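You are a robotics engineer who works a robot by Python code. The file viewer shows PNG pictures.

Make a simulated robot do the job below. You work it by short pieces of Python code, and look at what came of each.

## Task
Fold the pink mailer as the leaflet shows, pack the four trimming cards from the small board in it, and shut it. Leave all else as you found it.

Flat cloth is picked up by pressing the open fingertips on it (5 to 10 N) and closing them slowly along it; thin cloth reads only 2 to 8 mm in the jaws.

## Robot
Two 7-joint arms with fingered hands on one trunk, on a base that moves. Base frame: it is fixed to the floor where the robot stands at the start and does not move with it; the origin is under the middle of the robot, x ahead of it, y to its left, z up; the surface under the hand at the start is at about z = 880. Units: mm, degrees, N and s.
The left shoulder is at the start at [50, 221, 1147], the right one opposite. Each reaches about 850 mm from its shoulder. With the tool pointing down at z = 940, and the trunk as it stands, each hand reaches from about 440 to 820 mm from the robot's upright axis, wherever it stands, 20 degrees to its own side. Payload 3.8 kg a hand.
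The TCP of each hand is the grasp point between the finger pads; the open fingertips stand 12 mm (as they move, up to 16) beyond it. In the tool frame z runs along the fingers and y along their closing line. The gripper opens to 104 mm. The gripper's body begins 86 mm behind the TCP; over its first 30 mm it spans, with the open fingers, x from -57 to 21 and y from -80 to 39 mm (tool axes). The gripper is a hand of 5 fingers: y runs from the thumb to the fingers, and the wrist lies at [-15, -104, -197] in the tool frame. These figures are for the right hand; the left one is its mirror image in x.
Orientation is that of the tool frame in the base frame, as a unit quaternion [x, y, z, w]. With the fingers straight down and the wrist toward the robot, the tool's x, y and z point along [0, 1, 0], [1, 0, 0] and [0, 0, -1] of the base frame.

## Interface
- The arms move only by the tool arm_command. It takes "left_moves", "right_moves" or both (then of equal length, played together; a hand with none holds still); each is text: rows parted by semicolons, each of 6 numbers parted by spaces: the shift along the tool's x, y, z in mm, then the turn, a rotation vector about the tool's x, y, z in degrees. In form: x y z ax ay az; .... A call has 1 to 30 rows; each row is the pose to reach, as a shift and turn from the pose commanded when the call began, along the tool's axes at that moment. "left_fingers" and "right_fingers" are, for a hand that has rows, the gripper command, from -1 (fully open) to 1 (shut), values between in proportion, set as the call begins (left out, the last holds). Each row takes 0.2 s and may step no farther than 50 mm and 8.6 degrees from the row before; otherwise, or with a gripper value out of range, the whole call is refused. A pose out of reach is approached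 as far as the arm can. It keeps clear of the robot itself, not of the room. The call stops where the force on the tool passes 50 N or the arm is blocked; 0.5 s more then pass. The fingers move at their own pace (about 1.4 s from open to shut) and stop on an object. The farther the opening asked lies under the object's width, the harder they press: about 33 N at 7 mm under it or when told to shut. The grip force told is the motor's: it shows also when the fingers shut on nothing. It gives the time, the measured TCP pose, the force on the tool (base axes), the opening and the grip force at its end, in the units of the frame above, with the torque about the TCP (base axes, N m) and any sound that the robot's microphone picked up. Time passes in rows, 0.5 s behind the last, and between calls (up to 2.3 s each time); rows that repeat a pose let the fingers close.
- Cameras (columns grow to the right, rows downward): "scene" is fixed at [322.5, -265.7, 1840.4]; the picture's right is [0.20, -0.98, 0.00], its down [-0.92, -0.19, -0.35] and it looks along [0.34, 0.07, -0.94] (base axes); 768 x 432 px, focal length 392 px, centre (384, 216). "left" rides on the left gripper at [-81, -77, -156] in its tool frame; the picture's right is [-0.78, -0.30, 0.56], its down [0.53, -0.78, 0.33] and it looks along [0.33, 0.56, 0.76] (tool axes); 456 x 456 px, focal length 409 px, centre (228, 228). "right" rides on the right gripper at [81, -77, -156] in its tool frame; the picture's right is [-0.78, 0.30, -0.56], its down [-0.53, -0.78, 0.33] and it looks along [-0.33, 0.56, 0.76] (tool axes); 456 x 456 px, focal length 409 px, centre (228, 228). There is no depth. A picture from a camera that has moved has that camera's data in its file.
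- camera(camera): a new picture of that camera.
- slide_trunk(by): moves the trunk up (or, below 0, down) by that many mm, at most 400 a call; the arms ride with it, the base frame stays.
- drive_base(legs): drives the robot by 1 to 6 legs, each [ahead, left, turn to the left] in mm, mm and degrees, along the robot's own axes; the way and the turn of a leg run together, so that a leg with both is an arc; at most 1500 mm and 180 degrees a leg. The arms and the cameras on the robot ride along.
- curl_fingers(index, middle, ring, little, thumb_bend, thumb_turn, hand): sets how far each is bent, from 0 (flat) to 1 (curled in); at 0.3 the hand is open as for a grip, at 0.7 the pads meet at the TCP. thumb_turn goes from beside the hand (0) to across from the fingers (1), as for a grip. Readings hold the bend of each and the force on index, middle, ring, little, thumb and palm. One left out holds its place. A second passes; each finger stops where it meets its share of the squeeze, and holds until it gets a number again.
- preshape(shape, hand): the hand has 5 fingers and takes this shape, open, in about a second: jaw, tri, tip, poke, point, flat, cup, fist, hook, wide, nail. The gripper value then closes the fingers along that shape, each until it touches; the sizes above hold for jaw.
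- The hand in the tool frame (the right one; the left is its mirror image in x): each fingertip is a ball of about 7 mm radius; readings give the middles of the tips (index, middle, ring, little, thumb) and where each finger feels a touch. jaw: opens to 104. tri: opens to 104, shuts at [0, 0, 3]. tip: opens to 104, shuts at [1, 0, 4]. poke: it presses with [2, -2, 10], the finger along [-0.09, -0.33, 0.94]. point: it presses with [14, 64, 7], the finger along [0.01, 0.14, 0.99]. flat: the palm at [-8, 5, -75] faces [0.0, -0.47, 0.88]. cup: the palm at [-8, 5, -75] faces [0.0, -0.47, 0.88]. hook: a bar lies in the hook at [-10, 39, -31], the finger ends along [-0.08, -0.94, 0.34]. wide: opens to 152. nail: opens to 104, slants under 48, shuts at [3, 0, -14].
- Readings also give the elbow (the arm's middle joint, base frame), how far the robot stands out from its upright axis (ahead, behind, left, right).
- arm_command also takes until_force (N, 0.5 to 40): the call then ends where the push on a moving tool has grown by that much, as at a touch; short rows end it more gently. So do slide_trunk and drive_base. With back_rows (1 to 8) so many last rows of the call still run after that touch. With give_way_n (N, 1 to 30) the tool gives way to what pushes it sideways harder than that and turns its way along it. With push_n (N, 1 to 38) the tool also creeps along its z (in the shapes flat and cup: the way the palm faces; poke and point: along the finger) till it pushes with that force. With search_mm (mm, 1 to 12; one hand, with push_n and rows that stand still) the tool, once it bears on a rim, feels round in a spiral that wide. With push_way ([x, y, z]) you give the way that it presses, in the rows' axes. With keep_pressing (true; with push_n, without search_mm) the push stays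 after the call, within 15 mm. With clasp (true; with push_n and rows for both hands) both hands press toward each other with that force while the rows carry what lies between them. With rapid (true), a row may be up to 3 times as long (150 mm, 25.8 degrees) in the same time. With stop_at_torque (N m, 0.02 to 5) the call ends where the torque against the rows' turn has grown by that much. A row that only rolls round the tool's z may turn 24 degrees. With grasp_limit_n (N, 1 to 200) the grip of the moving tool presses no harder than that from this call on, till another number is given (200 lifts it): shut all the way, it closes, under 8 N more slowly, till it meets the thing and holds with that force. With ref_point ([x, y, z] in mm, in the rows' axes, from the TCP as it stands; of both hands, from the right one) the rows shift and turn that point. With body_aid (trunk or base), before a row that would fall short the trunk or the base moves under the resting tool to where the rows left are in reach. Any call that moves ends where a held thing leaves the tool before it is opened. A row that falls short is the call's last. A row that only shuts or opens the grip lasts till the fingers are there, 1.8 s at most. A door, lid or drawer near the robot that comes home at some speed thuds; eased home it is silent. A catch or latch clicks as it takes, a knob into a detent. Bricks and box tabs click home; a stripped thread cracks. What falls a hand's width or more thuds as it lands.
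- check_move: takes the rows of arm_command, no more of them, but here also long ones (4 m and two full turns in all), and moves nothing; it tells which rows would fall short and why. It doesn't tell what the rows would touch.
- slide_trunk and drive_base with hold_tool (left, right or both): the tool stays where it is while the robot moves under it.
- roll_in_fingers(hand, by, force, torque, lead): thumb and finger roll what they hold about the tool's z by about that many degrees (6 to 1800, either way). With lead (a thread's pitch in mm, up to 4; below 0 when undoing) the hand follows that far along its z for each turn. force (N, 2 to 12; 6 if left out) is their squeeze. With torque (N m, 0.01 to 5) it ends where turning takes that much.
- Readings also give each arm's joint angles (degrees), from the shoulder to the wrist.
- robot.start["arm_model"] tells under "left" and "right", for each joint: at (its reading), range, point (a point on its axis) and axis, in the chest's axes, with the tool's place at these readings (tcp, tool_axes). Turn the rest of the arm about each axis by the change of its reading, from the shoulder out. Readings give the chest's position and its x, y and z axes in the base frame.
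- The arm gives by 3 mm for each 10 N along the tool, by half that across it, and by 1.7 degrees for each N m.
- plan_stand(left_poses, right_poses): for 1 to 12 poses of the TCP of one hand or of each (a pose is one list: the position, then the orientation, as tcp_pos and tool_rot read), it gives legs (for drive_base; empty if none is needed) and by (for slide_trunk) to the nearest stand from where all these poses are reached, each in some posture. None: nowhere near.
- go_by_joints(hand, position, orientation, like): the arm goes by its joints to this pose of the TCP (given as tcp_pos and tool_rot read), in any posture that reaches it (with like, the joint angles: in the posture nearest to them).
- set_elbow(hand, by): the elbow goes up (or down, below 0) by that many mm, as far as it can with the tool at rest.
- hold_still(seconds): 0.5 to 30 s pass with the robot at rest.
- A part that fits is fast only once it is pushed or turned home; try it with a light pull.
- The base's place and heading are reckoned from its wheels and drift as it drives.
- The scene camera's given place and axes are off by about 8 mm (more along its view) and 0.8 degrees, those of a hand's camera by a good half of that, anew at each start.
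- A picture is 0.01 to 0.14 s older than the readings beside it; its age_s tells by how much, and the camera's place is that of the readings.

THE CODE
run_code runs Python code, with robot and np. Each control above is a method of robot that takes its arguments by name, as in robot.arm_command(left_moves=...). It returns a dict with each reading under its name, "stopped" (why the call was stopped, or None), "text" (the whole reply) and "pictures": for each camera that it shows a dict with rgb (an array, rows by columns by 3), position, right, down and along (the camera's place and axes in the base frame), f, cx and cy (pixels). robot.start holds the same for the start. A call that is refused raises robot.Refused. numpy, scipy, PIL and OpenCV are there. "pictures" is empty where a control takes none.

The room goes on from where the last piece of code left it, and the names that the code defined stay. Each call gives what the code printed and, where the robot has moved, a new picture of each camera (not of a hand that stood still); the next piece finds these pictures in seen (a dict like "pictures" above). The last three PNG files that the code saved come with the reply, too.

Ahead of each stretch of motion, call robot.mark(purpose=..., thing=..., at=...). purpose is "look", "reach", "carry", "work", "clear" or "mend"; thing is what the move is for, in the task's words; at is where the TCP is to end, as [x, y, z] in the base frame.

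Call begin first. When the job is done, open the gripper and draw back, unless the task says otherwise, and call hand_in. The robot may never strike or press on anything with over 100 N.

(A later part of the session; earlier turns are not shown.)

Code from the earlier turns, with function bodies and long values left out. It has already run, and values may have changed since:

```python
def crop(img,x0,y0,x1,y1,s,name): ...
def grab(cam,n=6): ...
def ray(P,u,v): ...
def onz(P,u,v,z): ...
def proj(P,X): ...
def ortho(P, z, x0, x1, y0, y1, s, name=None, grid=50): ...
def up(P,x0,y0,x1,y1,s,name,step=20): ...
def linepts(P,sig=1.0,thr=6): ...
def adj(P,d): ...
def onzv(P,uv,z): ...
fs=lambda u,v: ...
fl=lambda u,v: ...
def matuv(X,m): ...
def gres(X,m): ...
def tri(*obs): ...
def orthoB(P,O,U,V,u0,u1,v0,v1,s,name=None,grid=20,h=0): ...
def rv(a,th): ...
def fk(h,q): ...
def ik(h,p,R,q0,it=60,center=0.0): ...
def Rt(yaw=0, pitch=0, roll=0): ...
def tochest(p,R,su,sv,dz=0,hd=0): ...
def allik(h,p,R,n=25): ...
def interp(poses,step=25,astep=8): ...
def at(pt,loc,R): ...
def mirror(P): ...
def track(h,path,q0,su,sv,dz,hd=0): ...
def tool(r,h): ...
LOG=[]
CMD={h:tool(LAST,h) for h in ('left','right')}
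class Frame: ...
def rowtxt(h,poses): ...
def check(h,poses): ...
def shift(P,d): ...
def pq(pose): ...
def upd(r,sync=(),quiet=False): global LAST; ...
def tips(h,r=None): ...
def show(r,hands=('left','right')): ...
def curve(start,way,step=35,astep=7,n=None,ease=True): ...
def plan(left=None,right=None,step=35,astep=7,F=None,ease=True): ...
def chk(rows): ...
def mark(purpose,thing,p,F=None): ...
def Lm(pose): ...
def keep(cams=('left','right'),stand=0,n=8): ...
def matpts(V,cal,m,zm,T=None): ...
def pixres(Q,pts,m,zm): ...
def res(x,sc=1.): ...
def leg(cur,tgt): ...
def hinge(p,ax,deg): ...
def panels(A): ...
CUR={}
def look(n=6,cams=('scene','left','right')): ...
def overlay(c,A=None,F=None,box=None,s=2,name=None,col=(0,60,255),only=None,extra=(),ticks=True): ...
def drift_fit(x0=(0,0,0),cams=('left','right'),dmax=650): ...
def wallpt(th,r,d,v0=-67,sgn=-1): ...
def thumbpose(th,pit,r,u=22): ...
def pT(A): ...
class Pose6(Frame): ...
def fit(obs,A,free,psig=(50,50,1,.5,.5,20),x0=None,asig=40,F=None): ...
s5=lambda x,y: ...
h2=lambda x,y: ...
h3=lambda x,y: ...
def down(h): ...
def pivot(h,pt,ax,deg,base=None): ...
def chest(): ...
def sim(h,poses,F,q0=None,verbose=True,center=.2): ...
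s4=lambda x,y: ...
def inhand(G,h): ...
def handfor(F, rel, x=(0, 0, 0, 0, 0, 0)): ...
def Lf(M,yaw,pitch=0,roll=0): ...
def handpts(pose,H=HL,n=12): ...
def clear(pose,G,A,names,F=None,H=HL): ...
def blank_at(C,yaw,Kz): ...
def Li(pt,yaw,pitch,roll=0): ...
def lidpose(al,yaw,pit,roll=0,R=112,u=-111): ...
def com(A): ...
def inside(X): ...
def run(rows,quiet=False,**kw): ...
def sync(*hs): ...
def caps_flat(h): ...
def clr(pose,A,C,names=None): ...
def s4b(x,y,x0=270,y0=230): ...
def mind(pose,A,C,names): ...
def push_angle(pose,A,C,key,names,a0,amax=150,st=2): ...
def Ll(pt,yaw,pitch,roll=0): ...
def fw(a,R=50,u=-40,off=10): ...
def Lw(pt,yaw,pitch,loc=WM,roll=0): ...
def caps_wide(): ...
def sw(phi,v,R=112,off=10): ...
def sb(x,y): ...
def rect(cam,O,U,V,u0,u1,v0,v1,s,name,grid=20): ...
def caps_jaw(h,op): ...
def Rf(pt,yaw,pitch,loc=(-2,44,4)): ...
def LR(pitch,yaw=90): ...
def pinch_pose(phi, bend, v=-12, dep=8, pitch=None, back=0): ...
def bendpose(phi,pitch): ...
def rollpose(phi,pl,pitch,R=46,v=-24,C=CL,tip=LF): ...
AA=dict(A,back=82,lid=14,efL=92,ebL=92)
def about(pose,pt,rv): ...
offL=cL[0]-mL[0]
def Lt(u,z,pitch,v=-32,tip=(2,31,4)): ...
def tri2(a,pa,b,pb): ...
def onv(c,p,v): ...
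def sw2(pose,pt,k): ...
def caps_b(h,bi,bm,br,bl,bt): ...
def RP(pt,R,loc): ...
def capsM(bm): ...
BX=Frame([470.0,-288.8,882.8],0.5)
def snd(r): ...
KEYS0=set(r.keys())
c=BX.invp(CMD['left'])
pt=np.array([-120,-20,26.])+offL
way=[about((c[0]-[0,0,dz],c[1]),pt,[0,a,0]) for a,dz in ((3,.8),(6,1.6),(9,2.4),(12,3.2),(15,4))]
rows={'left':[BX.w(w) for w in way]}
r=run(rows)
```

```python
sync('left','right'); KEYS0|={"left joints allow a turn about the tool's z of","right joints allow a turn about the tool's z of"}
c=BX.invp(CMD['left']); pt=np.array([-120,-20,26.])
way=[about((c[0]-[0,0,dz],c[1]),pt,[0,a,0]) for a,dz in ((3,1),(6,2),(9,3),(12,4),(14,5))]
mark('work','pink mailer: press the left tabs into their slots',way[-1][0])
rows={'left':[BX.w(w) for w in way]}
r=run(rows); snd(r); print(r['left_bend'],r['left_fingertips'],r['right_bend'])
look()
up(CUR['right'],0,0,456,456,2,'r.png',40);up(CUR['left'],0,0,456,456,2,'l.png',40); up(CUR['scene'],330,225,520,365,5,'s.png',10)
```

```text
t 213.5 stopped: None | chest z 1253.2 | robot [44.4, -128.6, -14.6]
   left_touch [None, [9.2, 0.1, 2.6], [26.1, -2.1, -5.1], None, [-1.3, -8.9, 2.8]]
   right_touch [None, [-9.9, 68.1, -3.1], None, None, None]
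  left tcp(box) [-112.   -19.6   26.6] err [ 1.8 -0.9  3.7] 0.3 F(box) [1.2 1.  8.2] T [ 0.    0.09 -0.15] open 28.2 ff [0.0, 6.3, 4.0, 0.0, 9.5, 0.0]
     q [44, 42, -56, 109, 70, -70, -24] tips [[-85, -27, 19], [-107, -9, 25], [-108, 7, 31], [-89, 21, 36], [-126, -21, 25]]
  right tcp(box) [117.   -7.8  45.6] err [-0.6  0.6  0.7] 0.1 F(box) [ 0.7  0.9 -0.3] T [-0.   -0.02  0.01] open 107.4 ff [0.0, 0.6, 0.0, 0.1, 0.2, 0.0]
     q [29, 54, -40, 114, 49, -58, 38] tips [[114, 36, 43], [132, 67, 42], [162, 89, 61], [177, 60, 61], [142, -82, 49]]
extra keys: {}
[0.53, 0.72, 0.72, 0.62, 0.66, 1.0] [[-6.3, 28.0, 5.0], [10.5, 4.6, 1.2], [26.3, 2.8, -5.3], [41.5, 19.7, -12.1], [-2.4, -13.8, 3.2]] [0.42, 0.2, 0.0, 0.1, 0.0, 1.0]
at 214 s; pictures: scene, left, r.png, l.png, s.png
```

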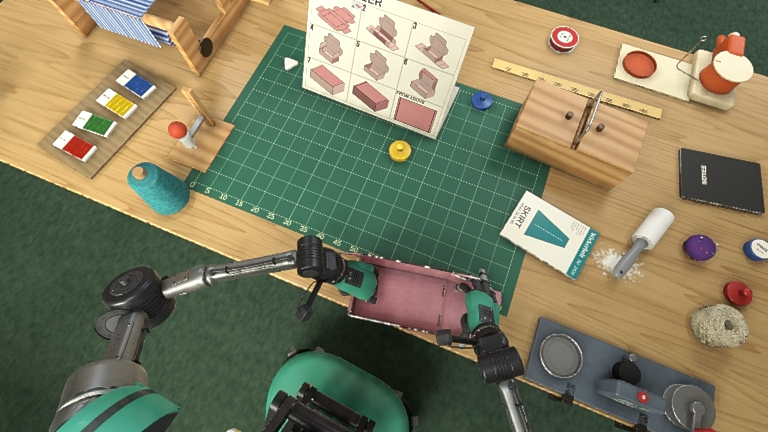

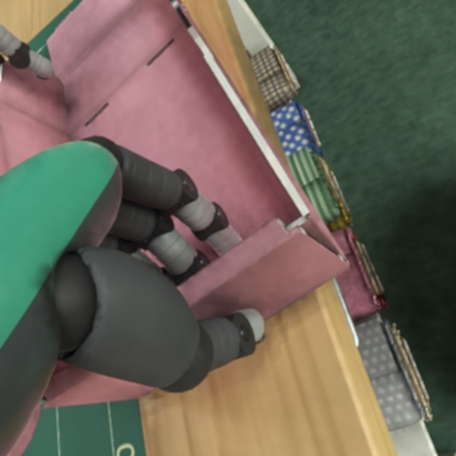

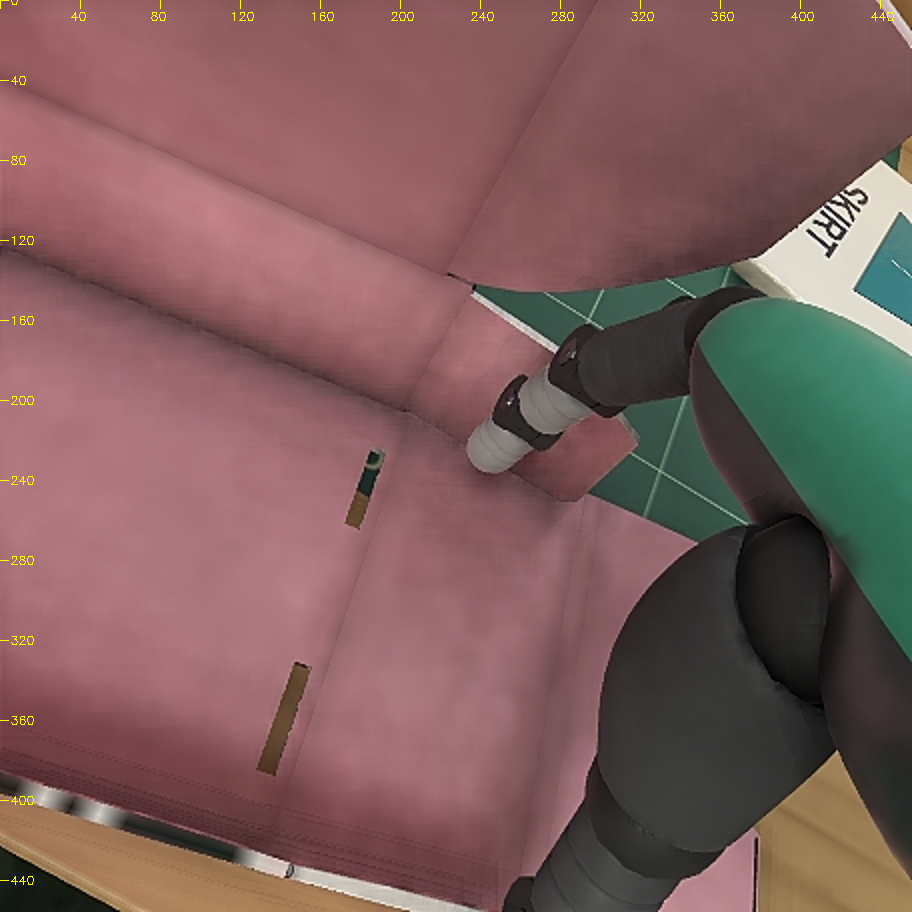

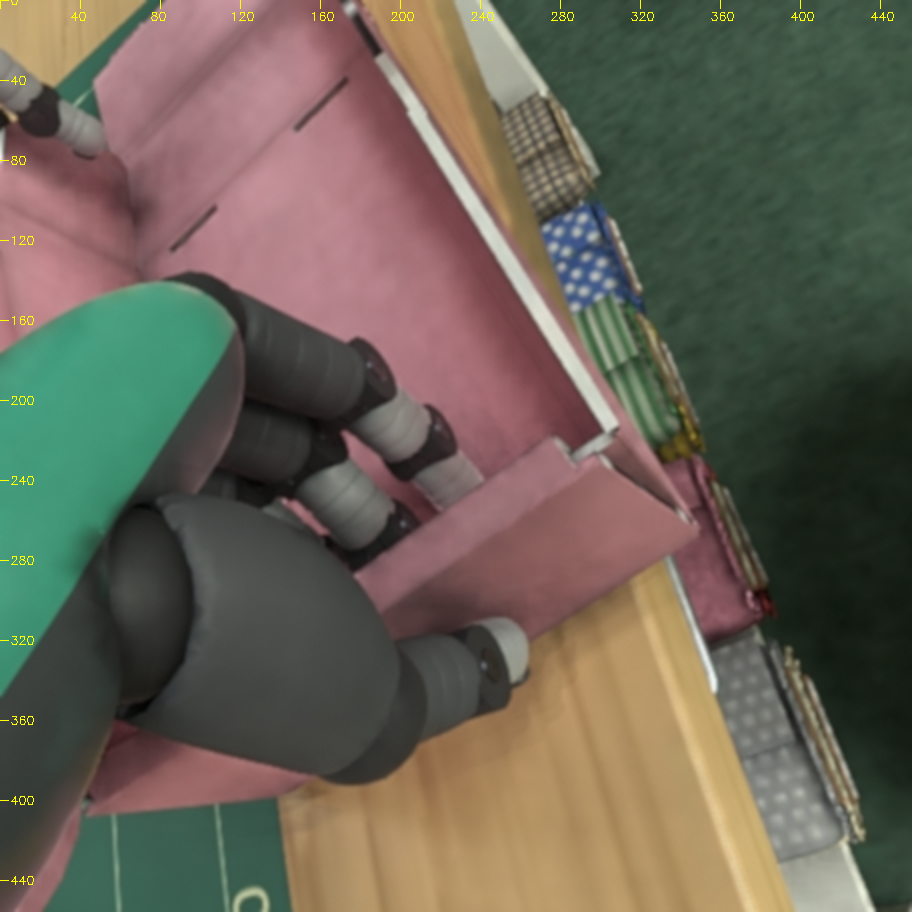

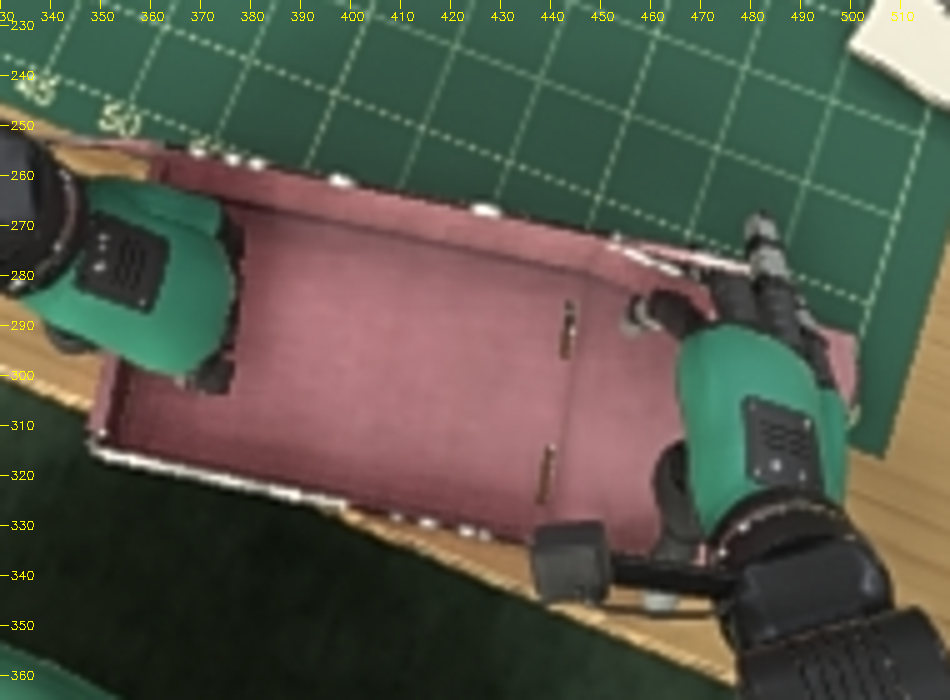

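```python
look(12)
up(CUR['left'],262,195,322,255,15,'l.png',5); up(CUR['left'],20,360,100,430,11,'l2.png',5); up(CUR['scene'],340,245,390,325,11,'s.png',5)
print([ (x['time_s'],[k for k in x if k not in KEYS0]) for x in LOG if [k for k in x if k not in KEYS0 and 'stopped' not in k]][:20])
print(BX.inv(CUR['left']['position']))
```

```text
[(14.4, ['left_still pressing with']), (17.0, ['left_still pressing with']), (20.7, ['left_still pressing with']), (28.2, ['left_still pressing with']), (29.5, ['left_still pressing with']), (31.7, ['left_still pressing with']), (32.8, ['left_still pressing with']), (33.8, ['left_still pressing with']), (67.6, ['right_still pressing with']), (71.0, ['right_still pressing with']), (72.5, ['right_still pressing with'])]
[-179.29  -93.2   186.33]
at 214 s; pictures: l.png, l2.png, s.png
```

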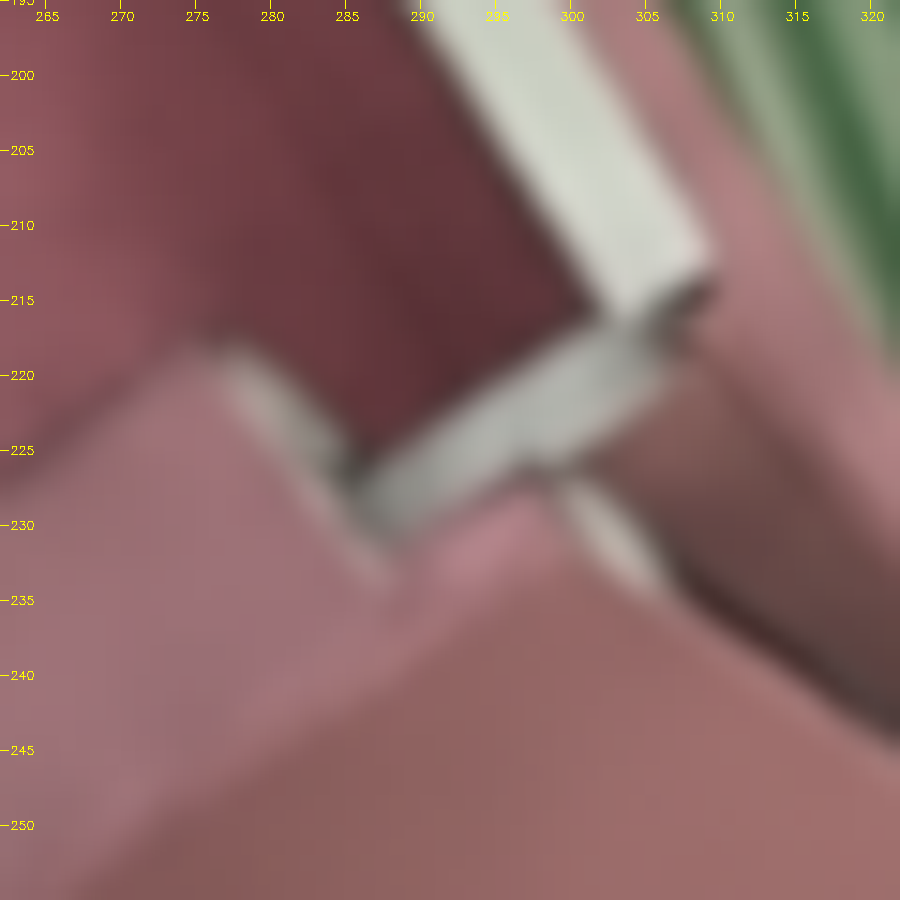

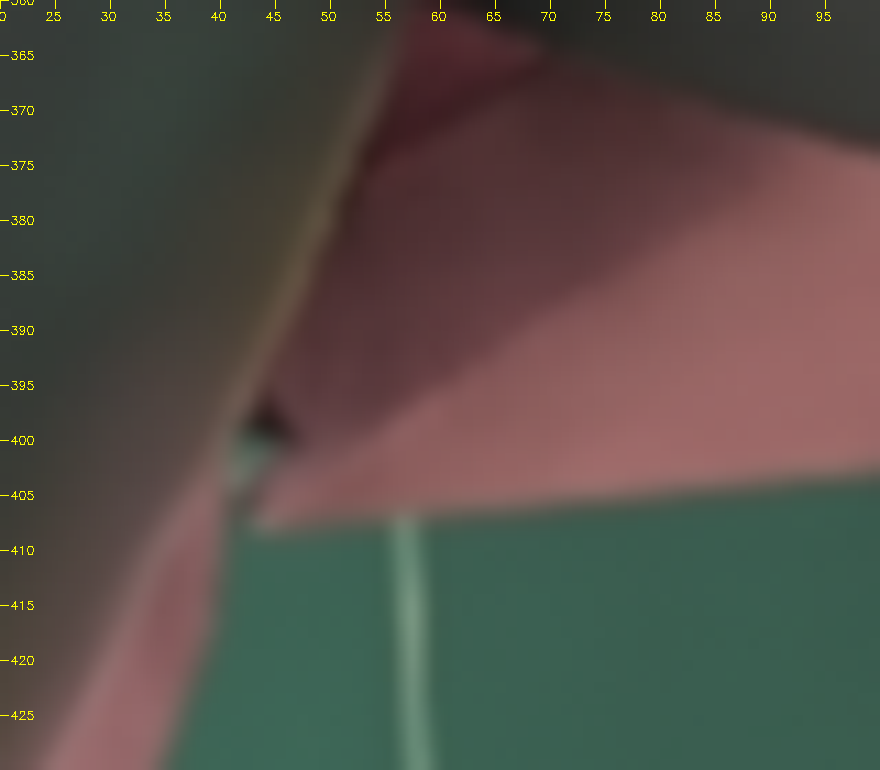

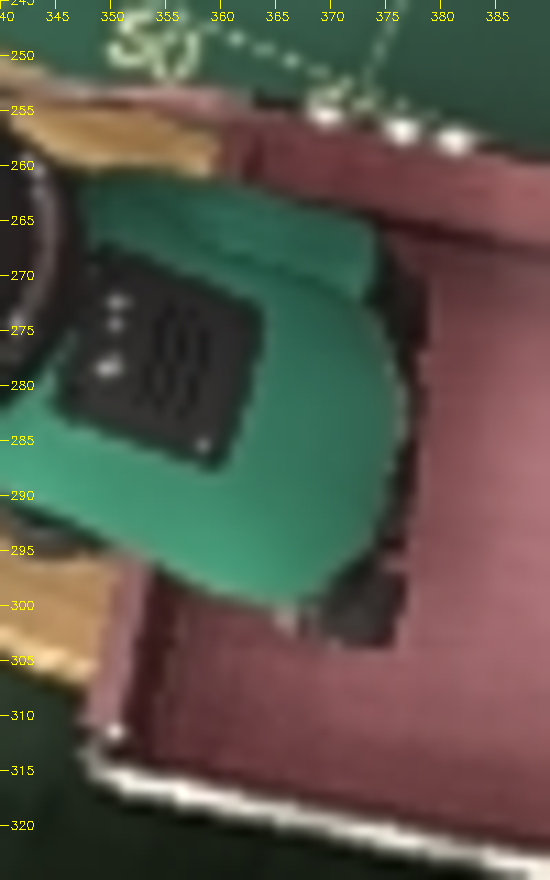

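```python
mark('work','pink mailer: square front and back wall',BX.inv(CMD['right'][0]))
r=upd(robot.curl_fingers(thumb_turn=0.88,thumb_bend=0.13,hand='right'),quiet=True); print(r['right_bend'],r['right_fingertips'],r['right_finger forces']); snd(r)
r=upd(robot.curl_fingers(index=0.72,hand='left')); print(r['left_bend'],r['left_fingertips'],r['right_bend'],r['right_fingertips']); snd(r)
look()
up(CUR['right'],0,0,456,456,2,'r.png',40);up(CUR['left'],0,0,456,456,2,'l.png',40); up(CUR['scene'],330,225,520,365,5,'s.png',10)
```

```text
[0.42, 0.21, 0.0, 0.1, 0.23, 1.0] [[5.2, 43.1, 3.8], [-10.4, 74.0, 2.8], [-33.4, 99.0, -25.4], [-49.8, 71.1, -29.6], [-5.2, -69.7, -3.4]] [0.0, 1.5, 0.1, 0.1, 1.0, 0.0]
extra keys: {}
t 216.1 stopped: None | chest z 1253.0 | robot [44.3, -128.6, -14.6]
   left_mean force [-0.59, -0.49, 6.12]
   left_touch [[-7.4, 0.0, 3.1], [10.0, -2.3, 1.4], [26.7, -3.2, -5.0], None, [-1.2, -9.8, 3.2]]
   right_mean force [0.15, -1.51, 0.41]
   right_touch [None, [-3.5, 67.4, 1.7], None, None, [26.5, -60.7, -9.0]]
  left tcp(box) [-114.2  -19.3   26.5] err [-0.4 -0.6  3.6] 0.3 F(box) [ 1.1 -1.3  6.7] T [-0.02  0.07 -0.14] open 5.8 ff [2.2, 7.4, 1.8, 0.0, 10.3, 0.0]
     q [44, 42, -56, 109, 70, -70, -24] tips [[-109, -26, 24], [-111, -7, 25], [-111, 6, 32], [-92, 21, 36], [-129, -21, 25]]
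  right tcp(box) [117.1  -8.3  45.8] err [-0.5  0.1  0.9] 0.3 F(box) [2.1 0.7 0.5] T [-0.16  0.07  0.02] open 102.0 ff [0.0, 1.6, 0.0, 0.0, 1.5, 0.0]
     q [29, 54, -40, 114, 49, -58, 38] tips [[114, 35, 43], [127, 66, 44], [162, 88, 61], [177, 59, 61], [86, -78, 59]]
[0.71, 0.72, 0.73, 0.62, 0.65, 1.0] [[-6.3, 5.4, 2.4], [12.0, 3.3, 1.2], [25.6, 1.2, -6.2], [41.5, 19.7, -12.1], [-1.8, -14.7, 3.4]] [0.42, 0.21, 0.0, 0.1, 0.2, 0.8] [[5.2, 43.1, 3.8], [-5.0, 74.8, 0.6], [-33.4, 99.0, -25.4], [-49.8, 71.1, -29.6], [28.5, -71.3, -5.3]]
extra keys: {}
at 216 s; pictures: scene, right, left, r.png, l.png, s.png
```

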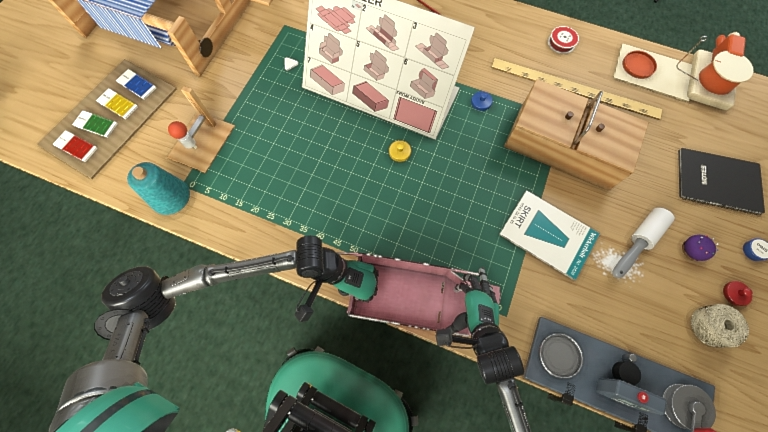

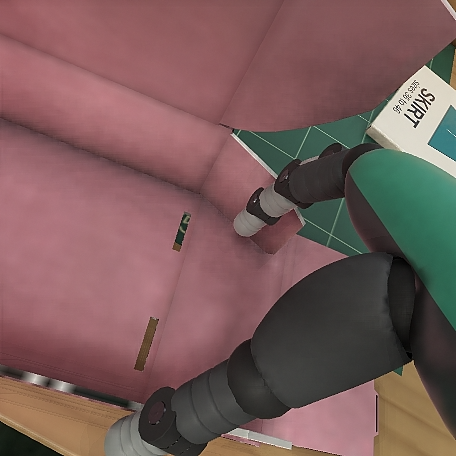

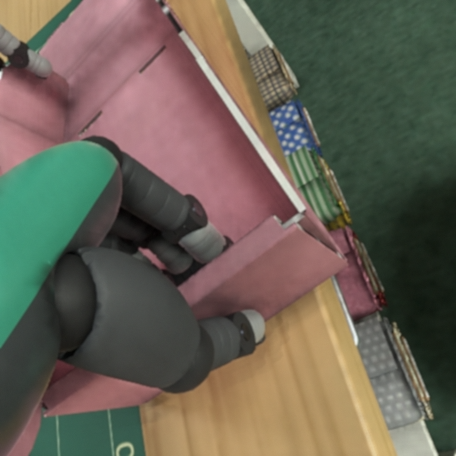

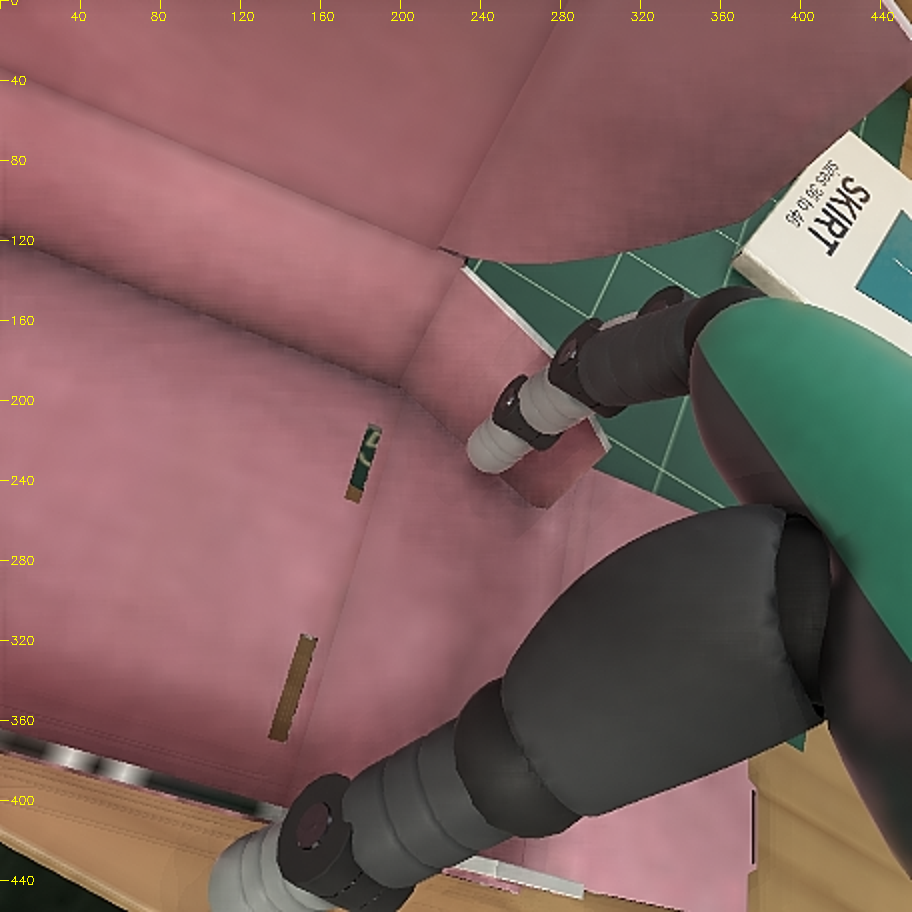

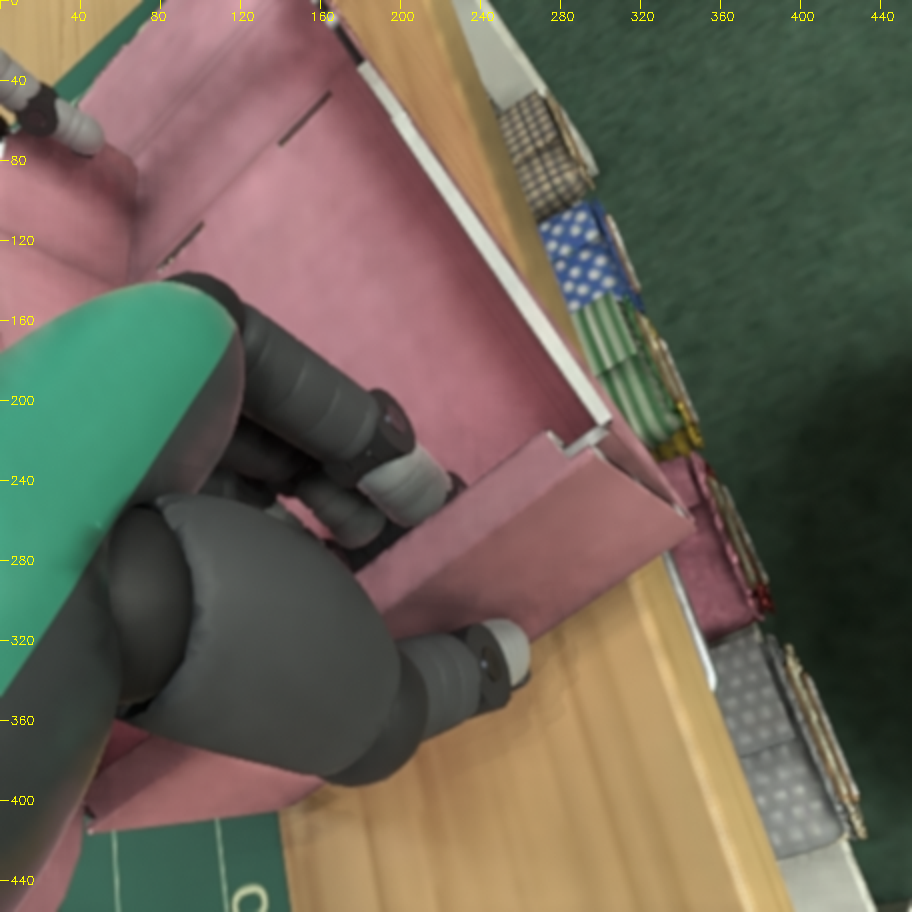

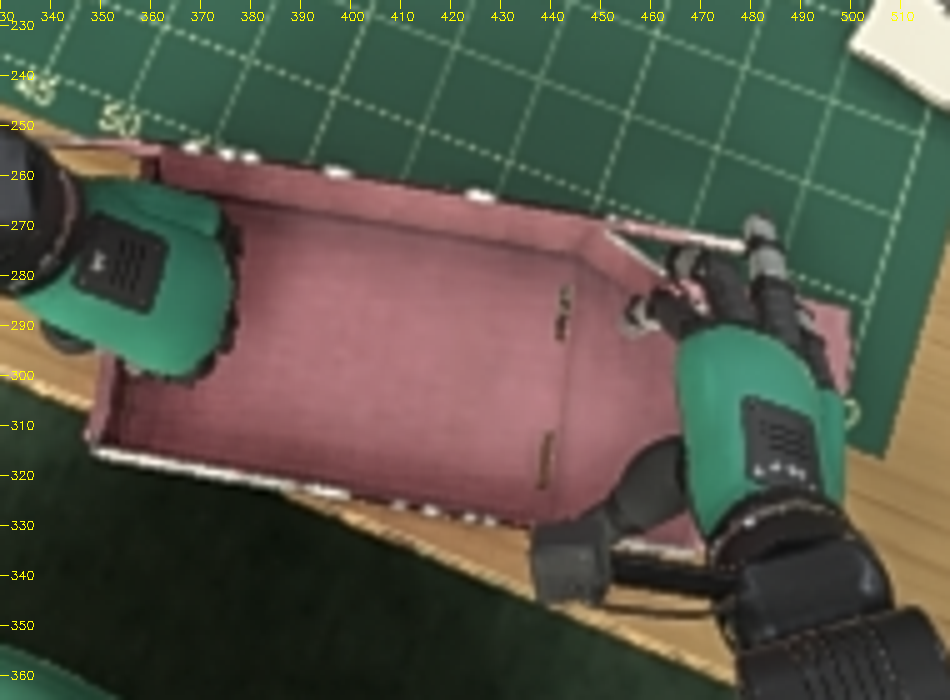

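```python
look(12)
up(CUR['left'],262,195,352,275,10,'l.png',5); up(CUR['left'],20,360,180,430,6,'l2.png',10); up(CUR['right'],100,100,320,400,3,'r.png',20)
```

```text
at 216 s; pictures: l.png, l2.png, r.png
```

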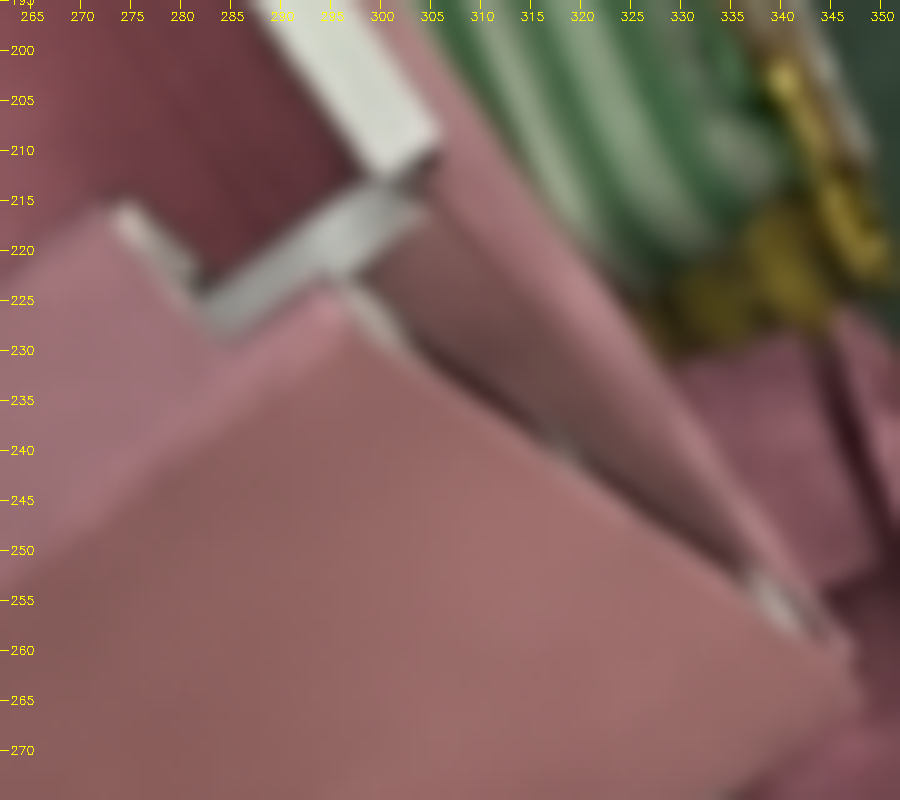

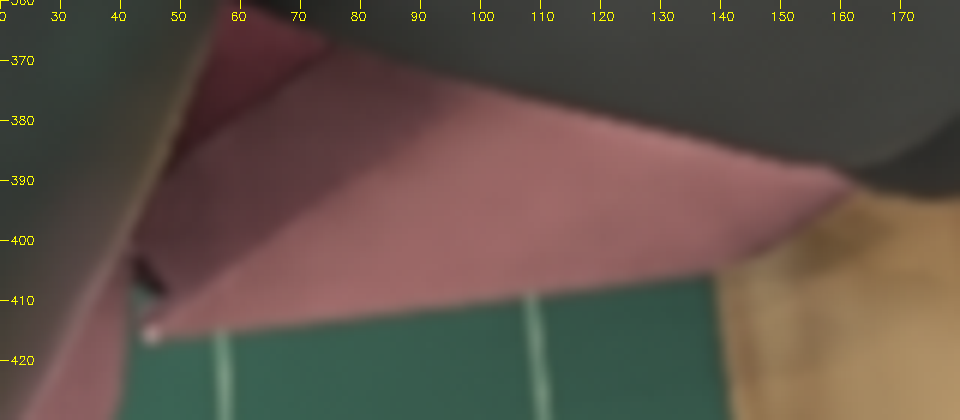

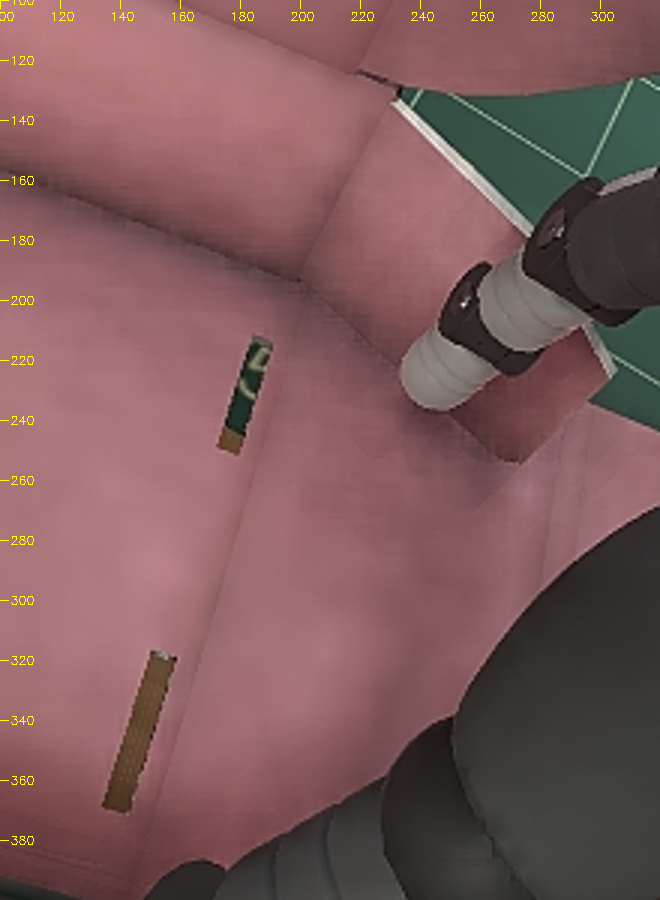

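```python
BXo=BX
c=BX.invp(CMD['left']); pt=np.array([-120,-20,21.])
way=[about(c,pt,[0,a,0]) for a in (3,6,9,12,14)]
mark('work','pink mailer: press the left top fold down',way[-1][0]+[0,0,-8])
rows={'left':[BX.w(w) for w in way]}; rows['left']+=[rows['left'][-1]]*3
pw=(CMD['left'][1].T@np.array([0,0,-1.])).round(3).tolist(); print(pw)
r=run(rows,push_n=22,push_way=pw); snd(r); print(r['left_bend'],r['left_fingertips'],r['right_bend'])
look()
up(CUR['right'],0,0,456,456,2,'r.png',40);up(CUR['left'],0,0,456,456,2,'l.png',40); up(CUR['scene'],330,225,520,365,5,'s.png',10)
```

```text
[0.017, 0.104, 0.994]
t 218.5 stopped: None | chest z 1253.0 | robot [44.3, -128.6, -14.6]
   left_mean force [-0.22, -0.25, 16.18]
   left_touch [[-7.7, -0.6, 2.6], [13.2, -0.8, 5.8], [27.4, -4.9, -2.3], None, [-1.4, -24.5, -38.0]]
   right_mean force [0.17, -0.76, 0.09]
   right_touch [None, [-1.8, 68.1, 1.0], None, None, [24.3, -59.6, -9.5]]
  left tcp(box) [-112.3  -18.7   12.1] err [ 5.4 -0.   7.7] 1.7 F(box) [ 0.1  0.5 15. ] T [ 0.15 -0.54 -0.2 ] open 7.1 ff [4.4, 9.9, 3.2, 0.1, 16.5, 0.1]
     q [50, 34, -62, 103, 64, -80, -19] tips [[-109, -26, 8], [-110, -9, 12], [-109, 8, 19], [-88, 22, 17], [-129, -19, 14]]
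  right tcp(box) [117.2  -8.2  45.7] err [-0.4  0.2  0.8] 0.2 F(box) [0.2 0.1 0.7] T [-0.06  0.   -0.04] open 100.4 ff [0.1, 1.2, 0.0, 0.1, 0.9, 0.0]
     q [29, 54, -40, 114, 49, -58, 38] tips [[114, 35, 43], [126, 64, 44], [163, 88, 61], [178, 59, 61], [88, -76, 57]]
extra keys: {}
[0.72, 0.72, 0.74, 0.62, 0.64, 1.0] [[-6.7, 4.6, 2.6], [10.1, 2.3, -0.5], [26.7, 0.1, -7.5], [41.5, 19.7, -12.1], [-0.5, -17.0, 3.4]] [0.42, 0.22, 0.0, 0.1, 0.16, 0.83]
at 218 s; pictures: scene, left, r.png, l.png, s.png
```

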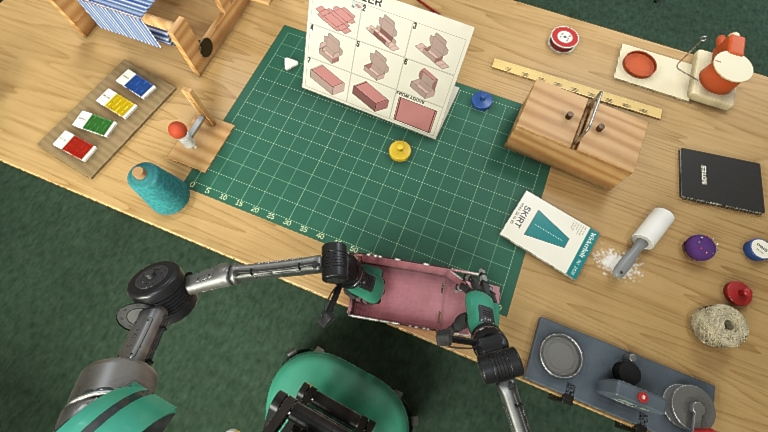

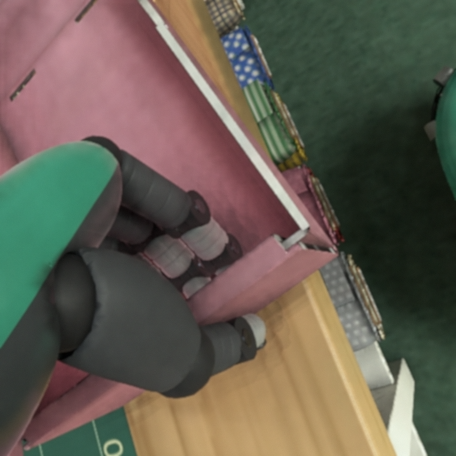

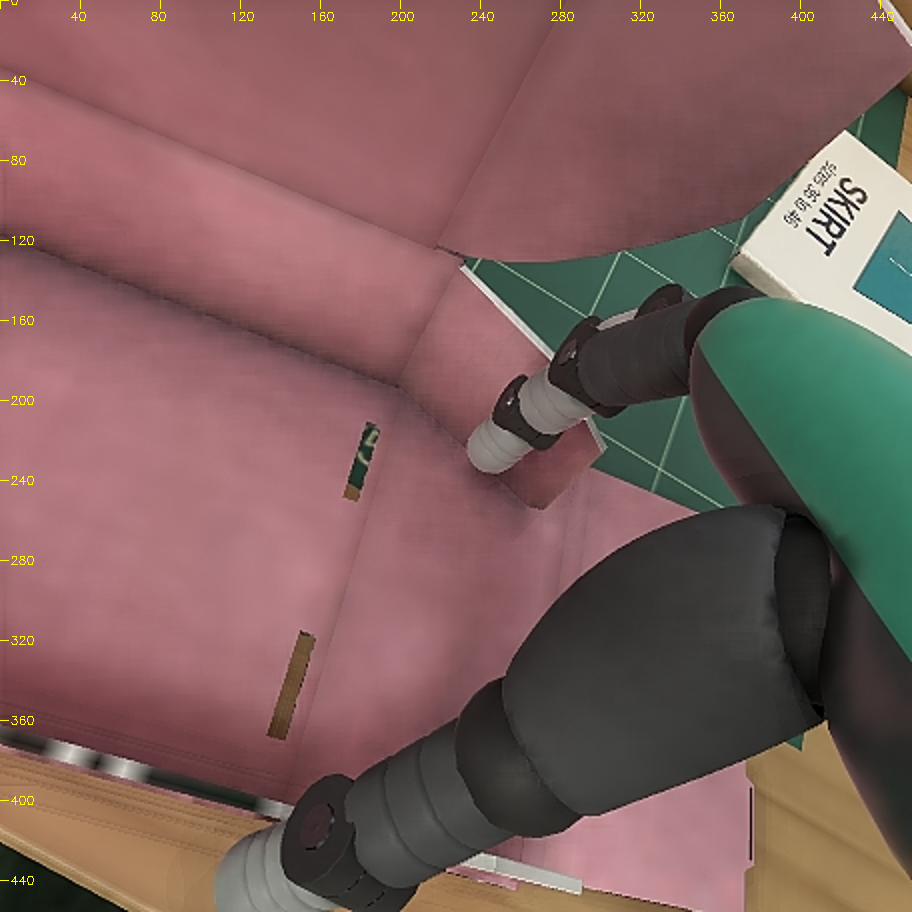

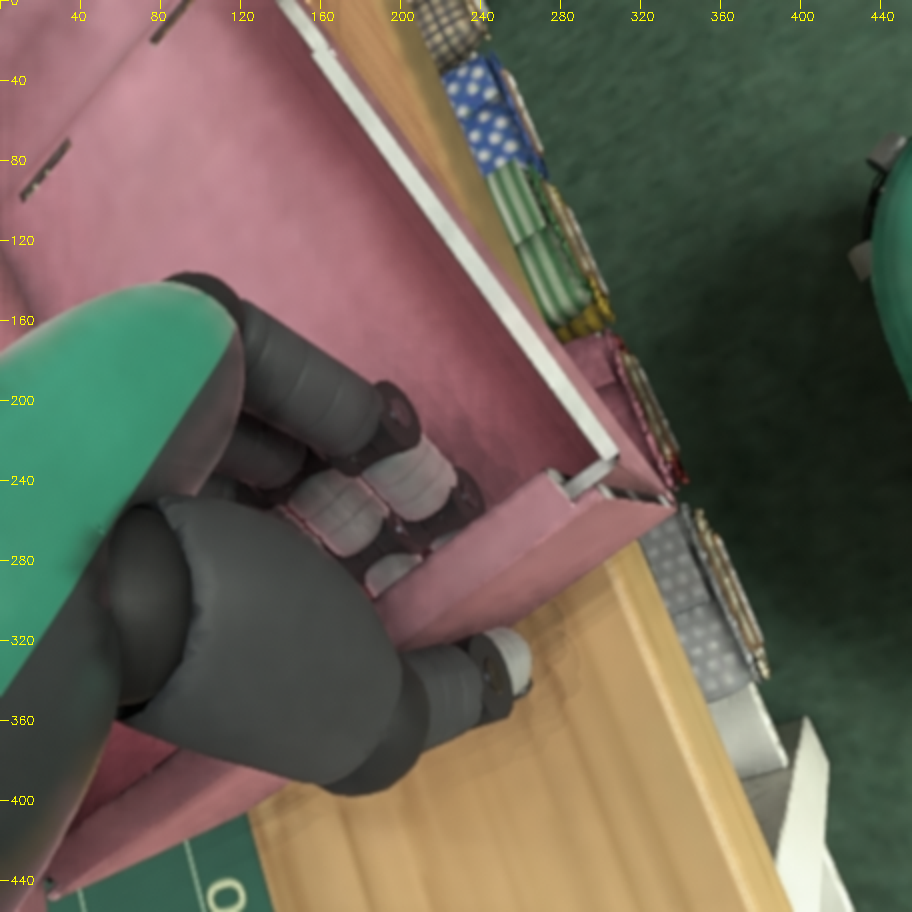

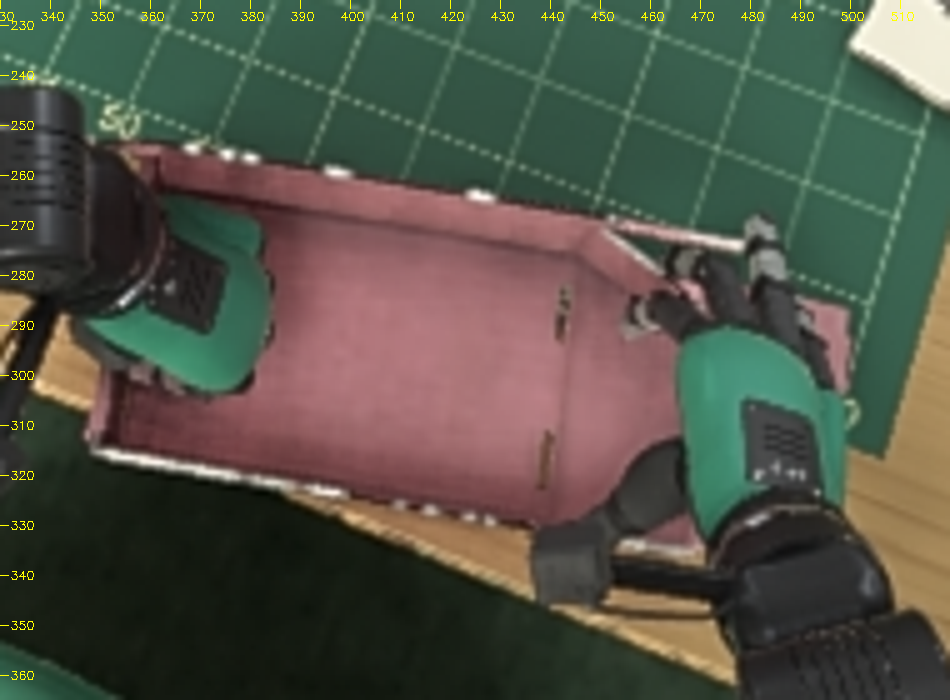

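```python
obs=[('right',(184,211),'floor',(99.5,49)),('right',(171.3,248.3),'floor',(99.5,22)),('right',(178,250.5),'floor',(104,22)),('right',(150,315.3),'floor',(99.5,-22)),('right',(158,318),'floor',(104,-22)),('right',(133,367.5),'floor',(99.5,-49)),('right',(141.5,370),'floor',(104,-49)),
('right',(229.5,134),'back',(105.5,128)),('right',(301,225),'ebR',(168,112)),('right',(376,390),'innR',(243.5,-25)),('right',(291,445),'efR',(168,-112)),('right',(0,370),'front',(20,-130),(100,-130)),('right',(130,403),'front',(20,-130),(100,-130)),
('left',(333,253),'sideL',(-108,-68.5,-1.5)),('left',(304,231),'front',(-105.5,-130)),('left',(26,447),'sideL',(-172,68.5,-1.5))]
G,B=fit(obs,{**AA,'front':85,'back':90,'ebR':30,'sideL':90},['front','back','ebR','efR'],psig=(50,50,1,.5,.5,20))
print(G.O,G.ang)
overlay('right',B,G,(0,0,456,456),2,'r.png');overlay('left',B,G,(0,0,456,456),2,'l.png')
```

```text
pose [-12.    5.4  -3.8   0.3  -0.1   2.4] {'front': '83.9±0.6', 'back': '90.9±0.9', 'ebR': '26.7±1.2', 'efR': '0.9±0.5'} res [-1.2  0.  -0.1 -0.9  0.3 -0.7 -0.5  0.8 -0.5  0.6  0.5 -0.9  0.5 -1.  -0.3 -0.4  0.7  0.6  0.7  1.8  0.1  0.   0.3 -0.7  1.1  1.1 -1.4 -1.4  0.5
  0.8]
[ 475.3  -276.73  879.02] 2.9024303154039437
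at 218 s; pictures: r.png, l.png
```

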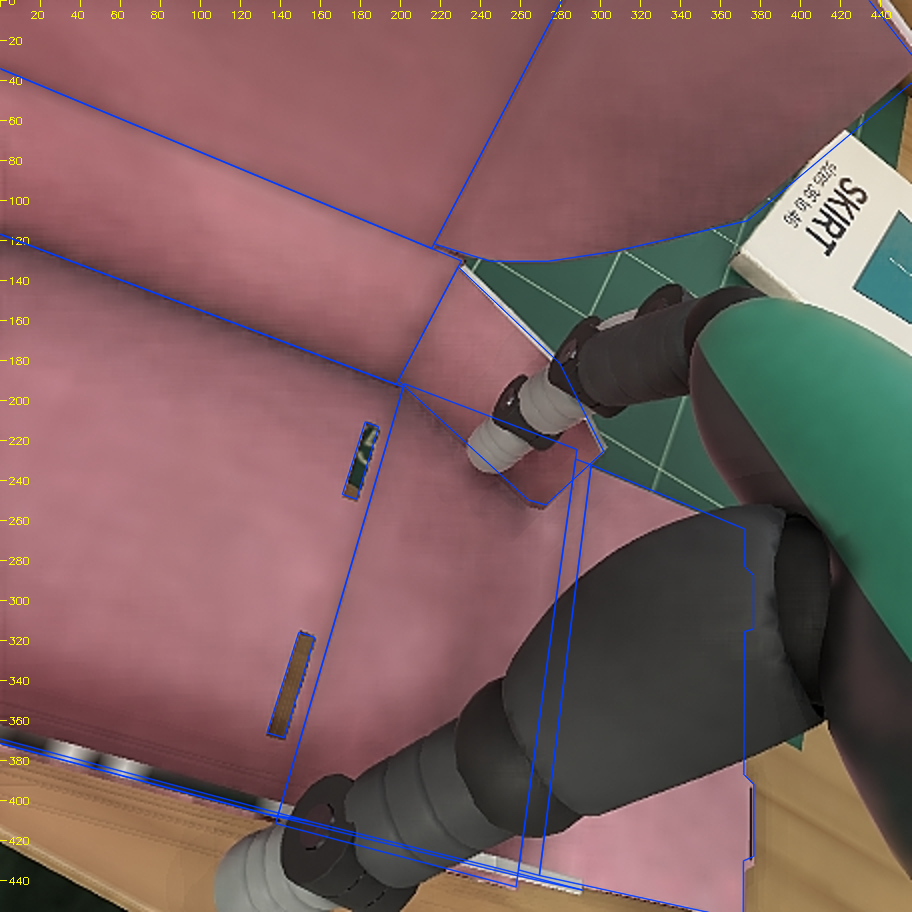

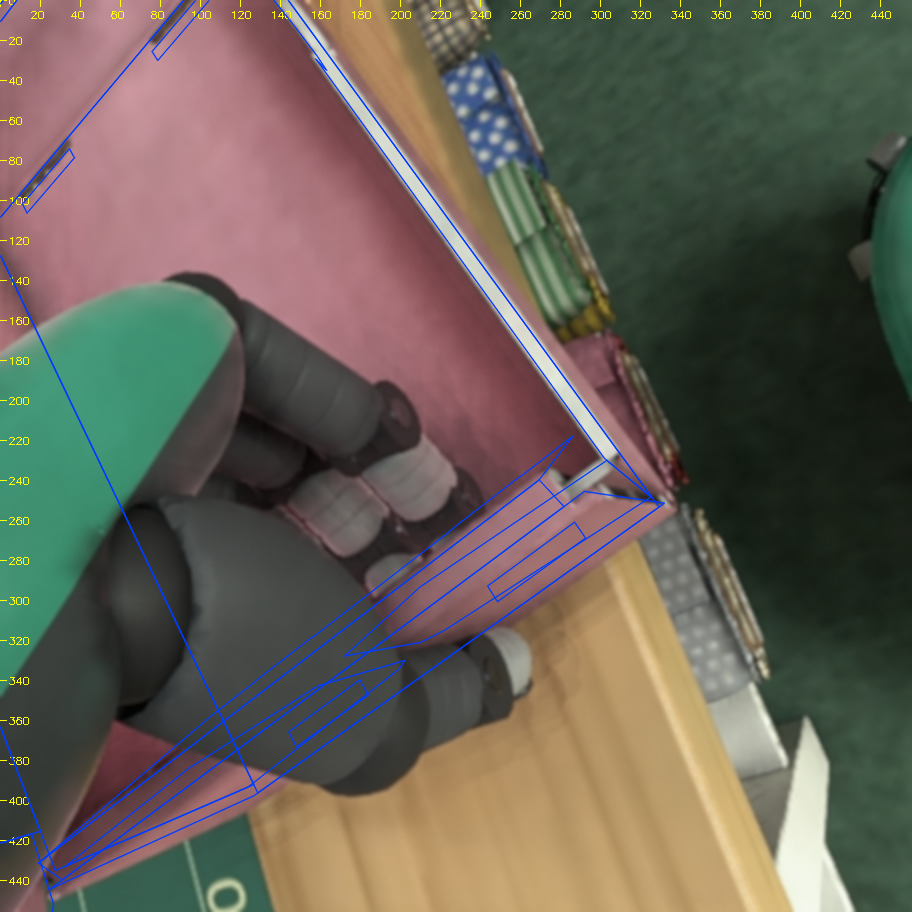

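```python
BX=Frame([475.0,-276.7,881.8],2.9); AA.update(front=84,back=90,lid=14,ebR=27,efR=0,sideL=90,topL=60,innL=120)
def snd(r):
    ks=[k for k in r if k not in KEYS0 and 'stopped' not in k]
    if ks: print('EXTRA:',{k:r[k] for k in ks})
mark('work','pink mailer: fold the back right ear in',(80,-40,45))
r=upd(robot.curl_fingers(thumb_bend=0.0,thumb_turn=0.95,hand='right'),quiet=True); snd(r)
ML=np.array(r['right_fingertips'][1]); print(r['right_fingertips'],r['right_finger forces'],BX.inv(tips('right')).round())
sync('right'); R=BX.invp(CMD['right'])[1]
def earP(a,rr,z,s=1): 
    a=np.radians(a); return np.array([105.5+rr*np.cos(a)+8.3*np.sin(a),s*(67-rr*np.sin(a)+8.3*np.cos(a)),z])
way=[RP(earP(a,rr,43),R,ML) for a,rr in ((50,41),(70,44),(90,45),(115,44),(138,43))]
rowsA=plan(right=way,step=14)
way2=[RP((82,20,52),R,ML),RP((92,5,72),R,ML),RP((108,-12,84),R,ML)]
rowsA['right']+=curve(rowsA['right'][-1],[BX.w(w) for w in way2],18)
for p in rowsA['right']: q=BX.invp(p); print((q[0]+q[1]@ML).round(),end=' ')
if chk(rowsA):
    r=run(rowsA); snd(r)
look()
overlay('right',{**AA,'ebR':65},BX,(0,0,456,456),2,'r.png');up(CUR['left'],0,0,456,456,2,'l.png',40); up(CUR['scene'],330,225,520,365,5,'s.png',10)
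```

```text
[[5.2, 43.1, 3.8], [-3.6, 73.4, -0.2], [-33.4, 99.0, -25.4], [-49.8, 71.1, -29.6], [11.8, -77.0, -7.0]] [0.0, 1.0, 0.1, 0.1, 0.0, 0.0] [[127.  25.  44.]
 [140.  54.  46.]
 [178.  76.  62.]
 [192.  46.  62.]
 [111. -94.  57.]]
[139.  47.  44.] [135.  35.  43.] [124.  26.  43.] [111.  22.  43.] [97. 23. 43.] [85. 28. 43.] [79. 32. 43.] [80. 25. 48.] [85. 14. 60.] [92.  5. 72.] [102.  -6.  81.] [108. -12.  84.] 12 rows: every row is in reach
t 222.9 stopped: None | chest z 1253.0 | robot [44.3, -128.6, -14.6]
   left_touch [[-5.5, 1.4, 5.2], [9.9, -1.9, 2.6], [28.6, -3.8, -2.2], None, [-1.4, -24.0, -37.6]]
  left tcp(box) [-101.4  -19.8   12.6] err [ 5.1 -0.4  7.2] 1.7 F(box) [ 1.9 -1.4 14.2] T [ 0.04 -0.52 -0.01] open 6.2 ff [18.4, 2.3, 3.3, 0.1, 17.2, 0.0]
     q [50, 34, -62, 103, 64, -80, -19] tips [[-98, -26, 9], [-99, -9, 11], [-97, 7, 19], [-76, 20, 17], [-119, -19, 15]]
  right tcp(box) [ 96.  -84.4  85. ] err [-0.7  0.2 -0.1] 0.1 F(box) [-0.4  0.4  0.4] T [-0.01  0.   -0.03] open 108.1 ff [0.0, 0.0, 0.1, 0.0, 0.0, 0.1]
     q [22, 64, -34, 132, 48, -61, 49] tips [[95, -41, 83], [108, -12, 82], [145, 10, 101], [159, -20, 101], [82, -162, 94]]
at 223 s; pictures: scene, right, r.png, l.png, s.png
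```

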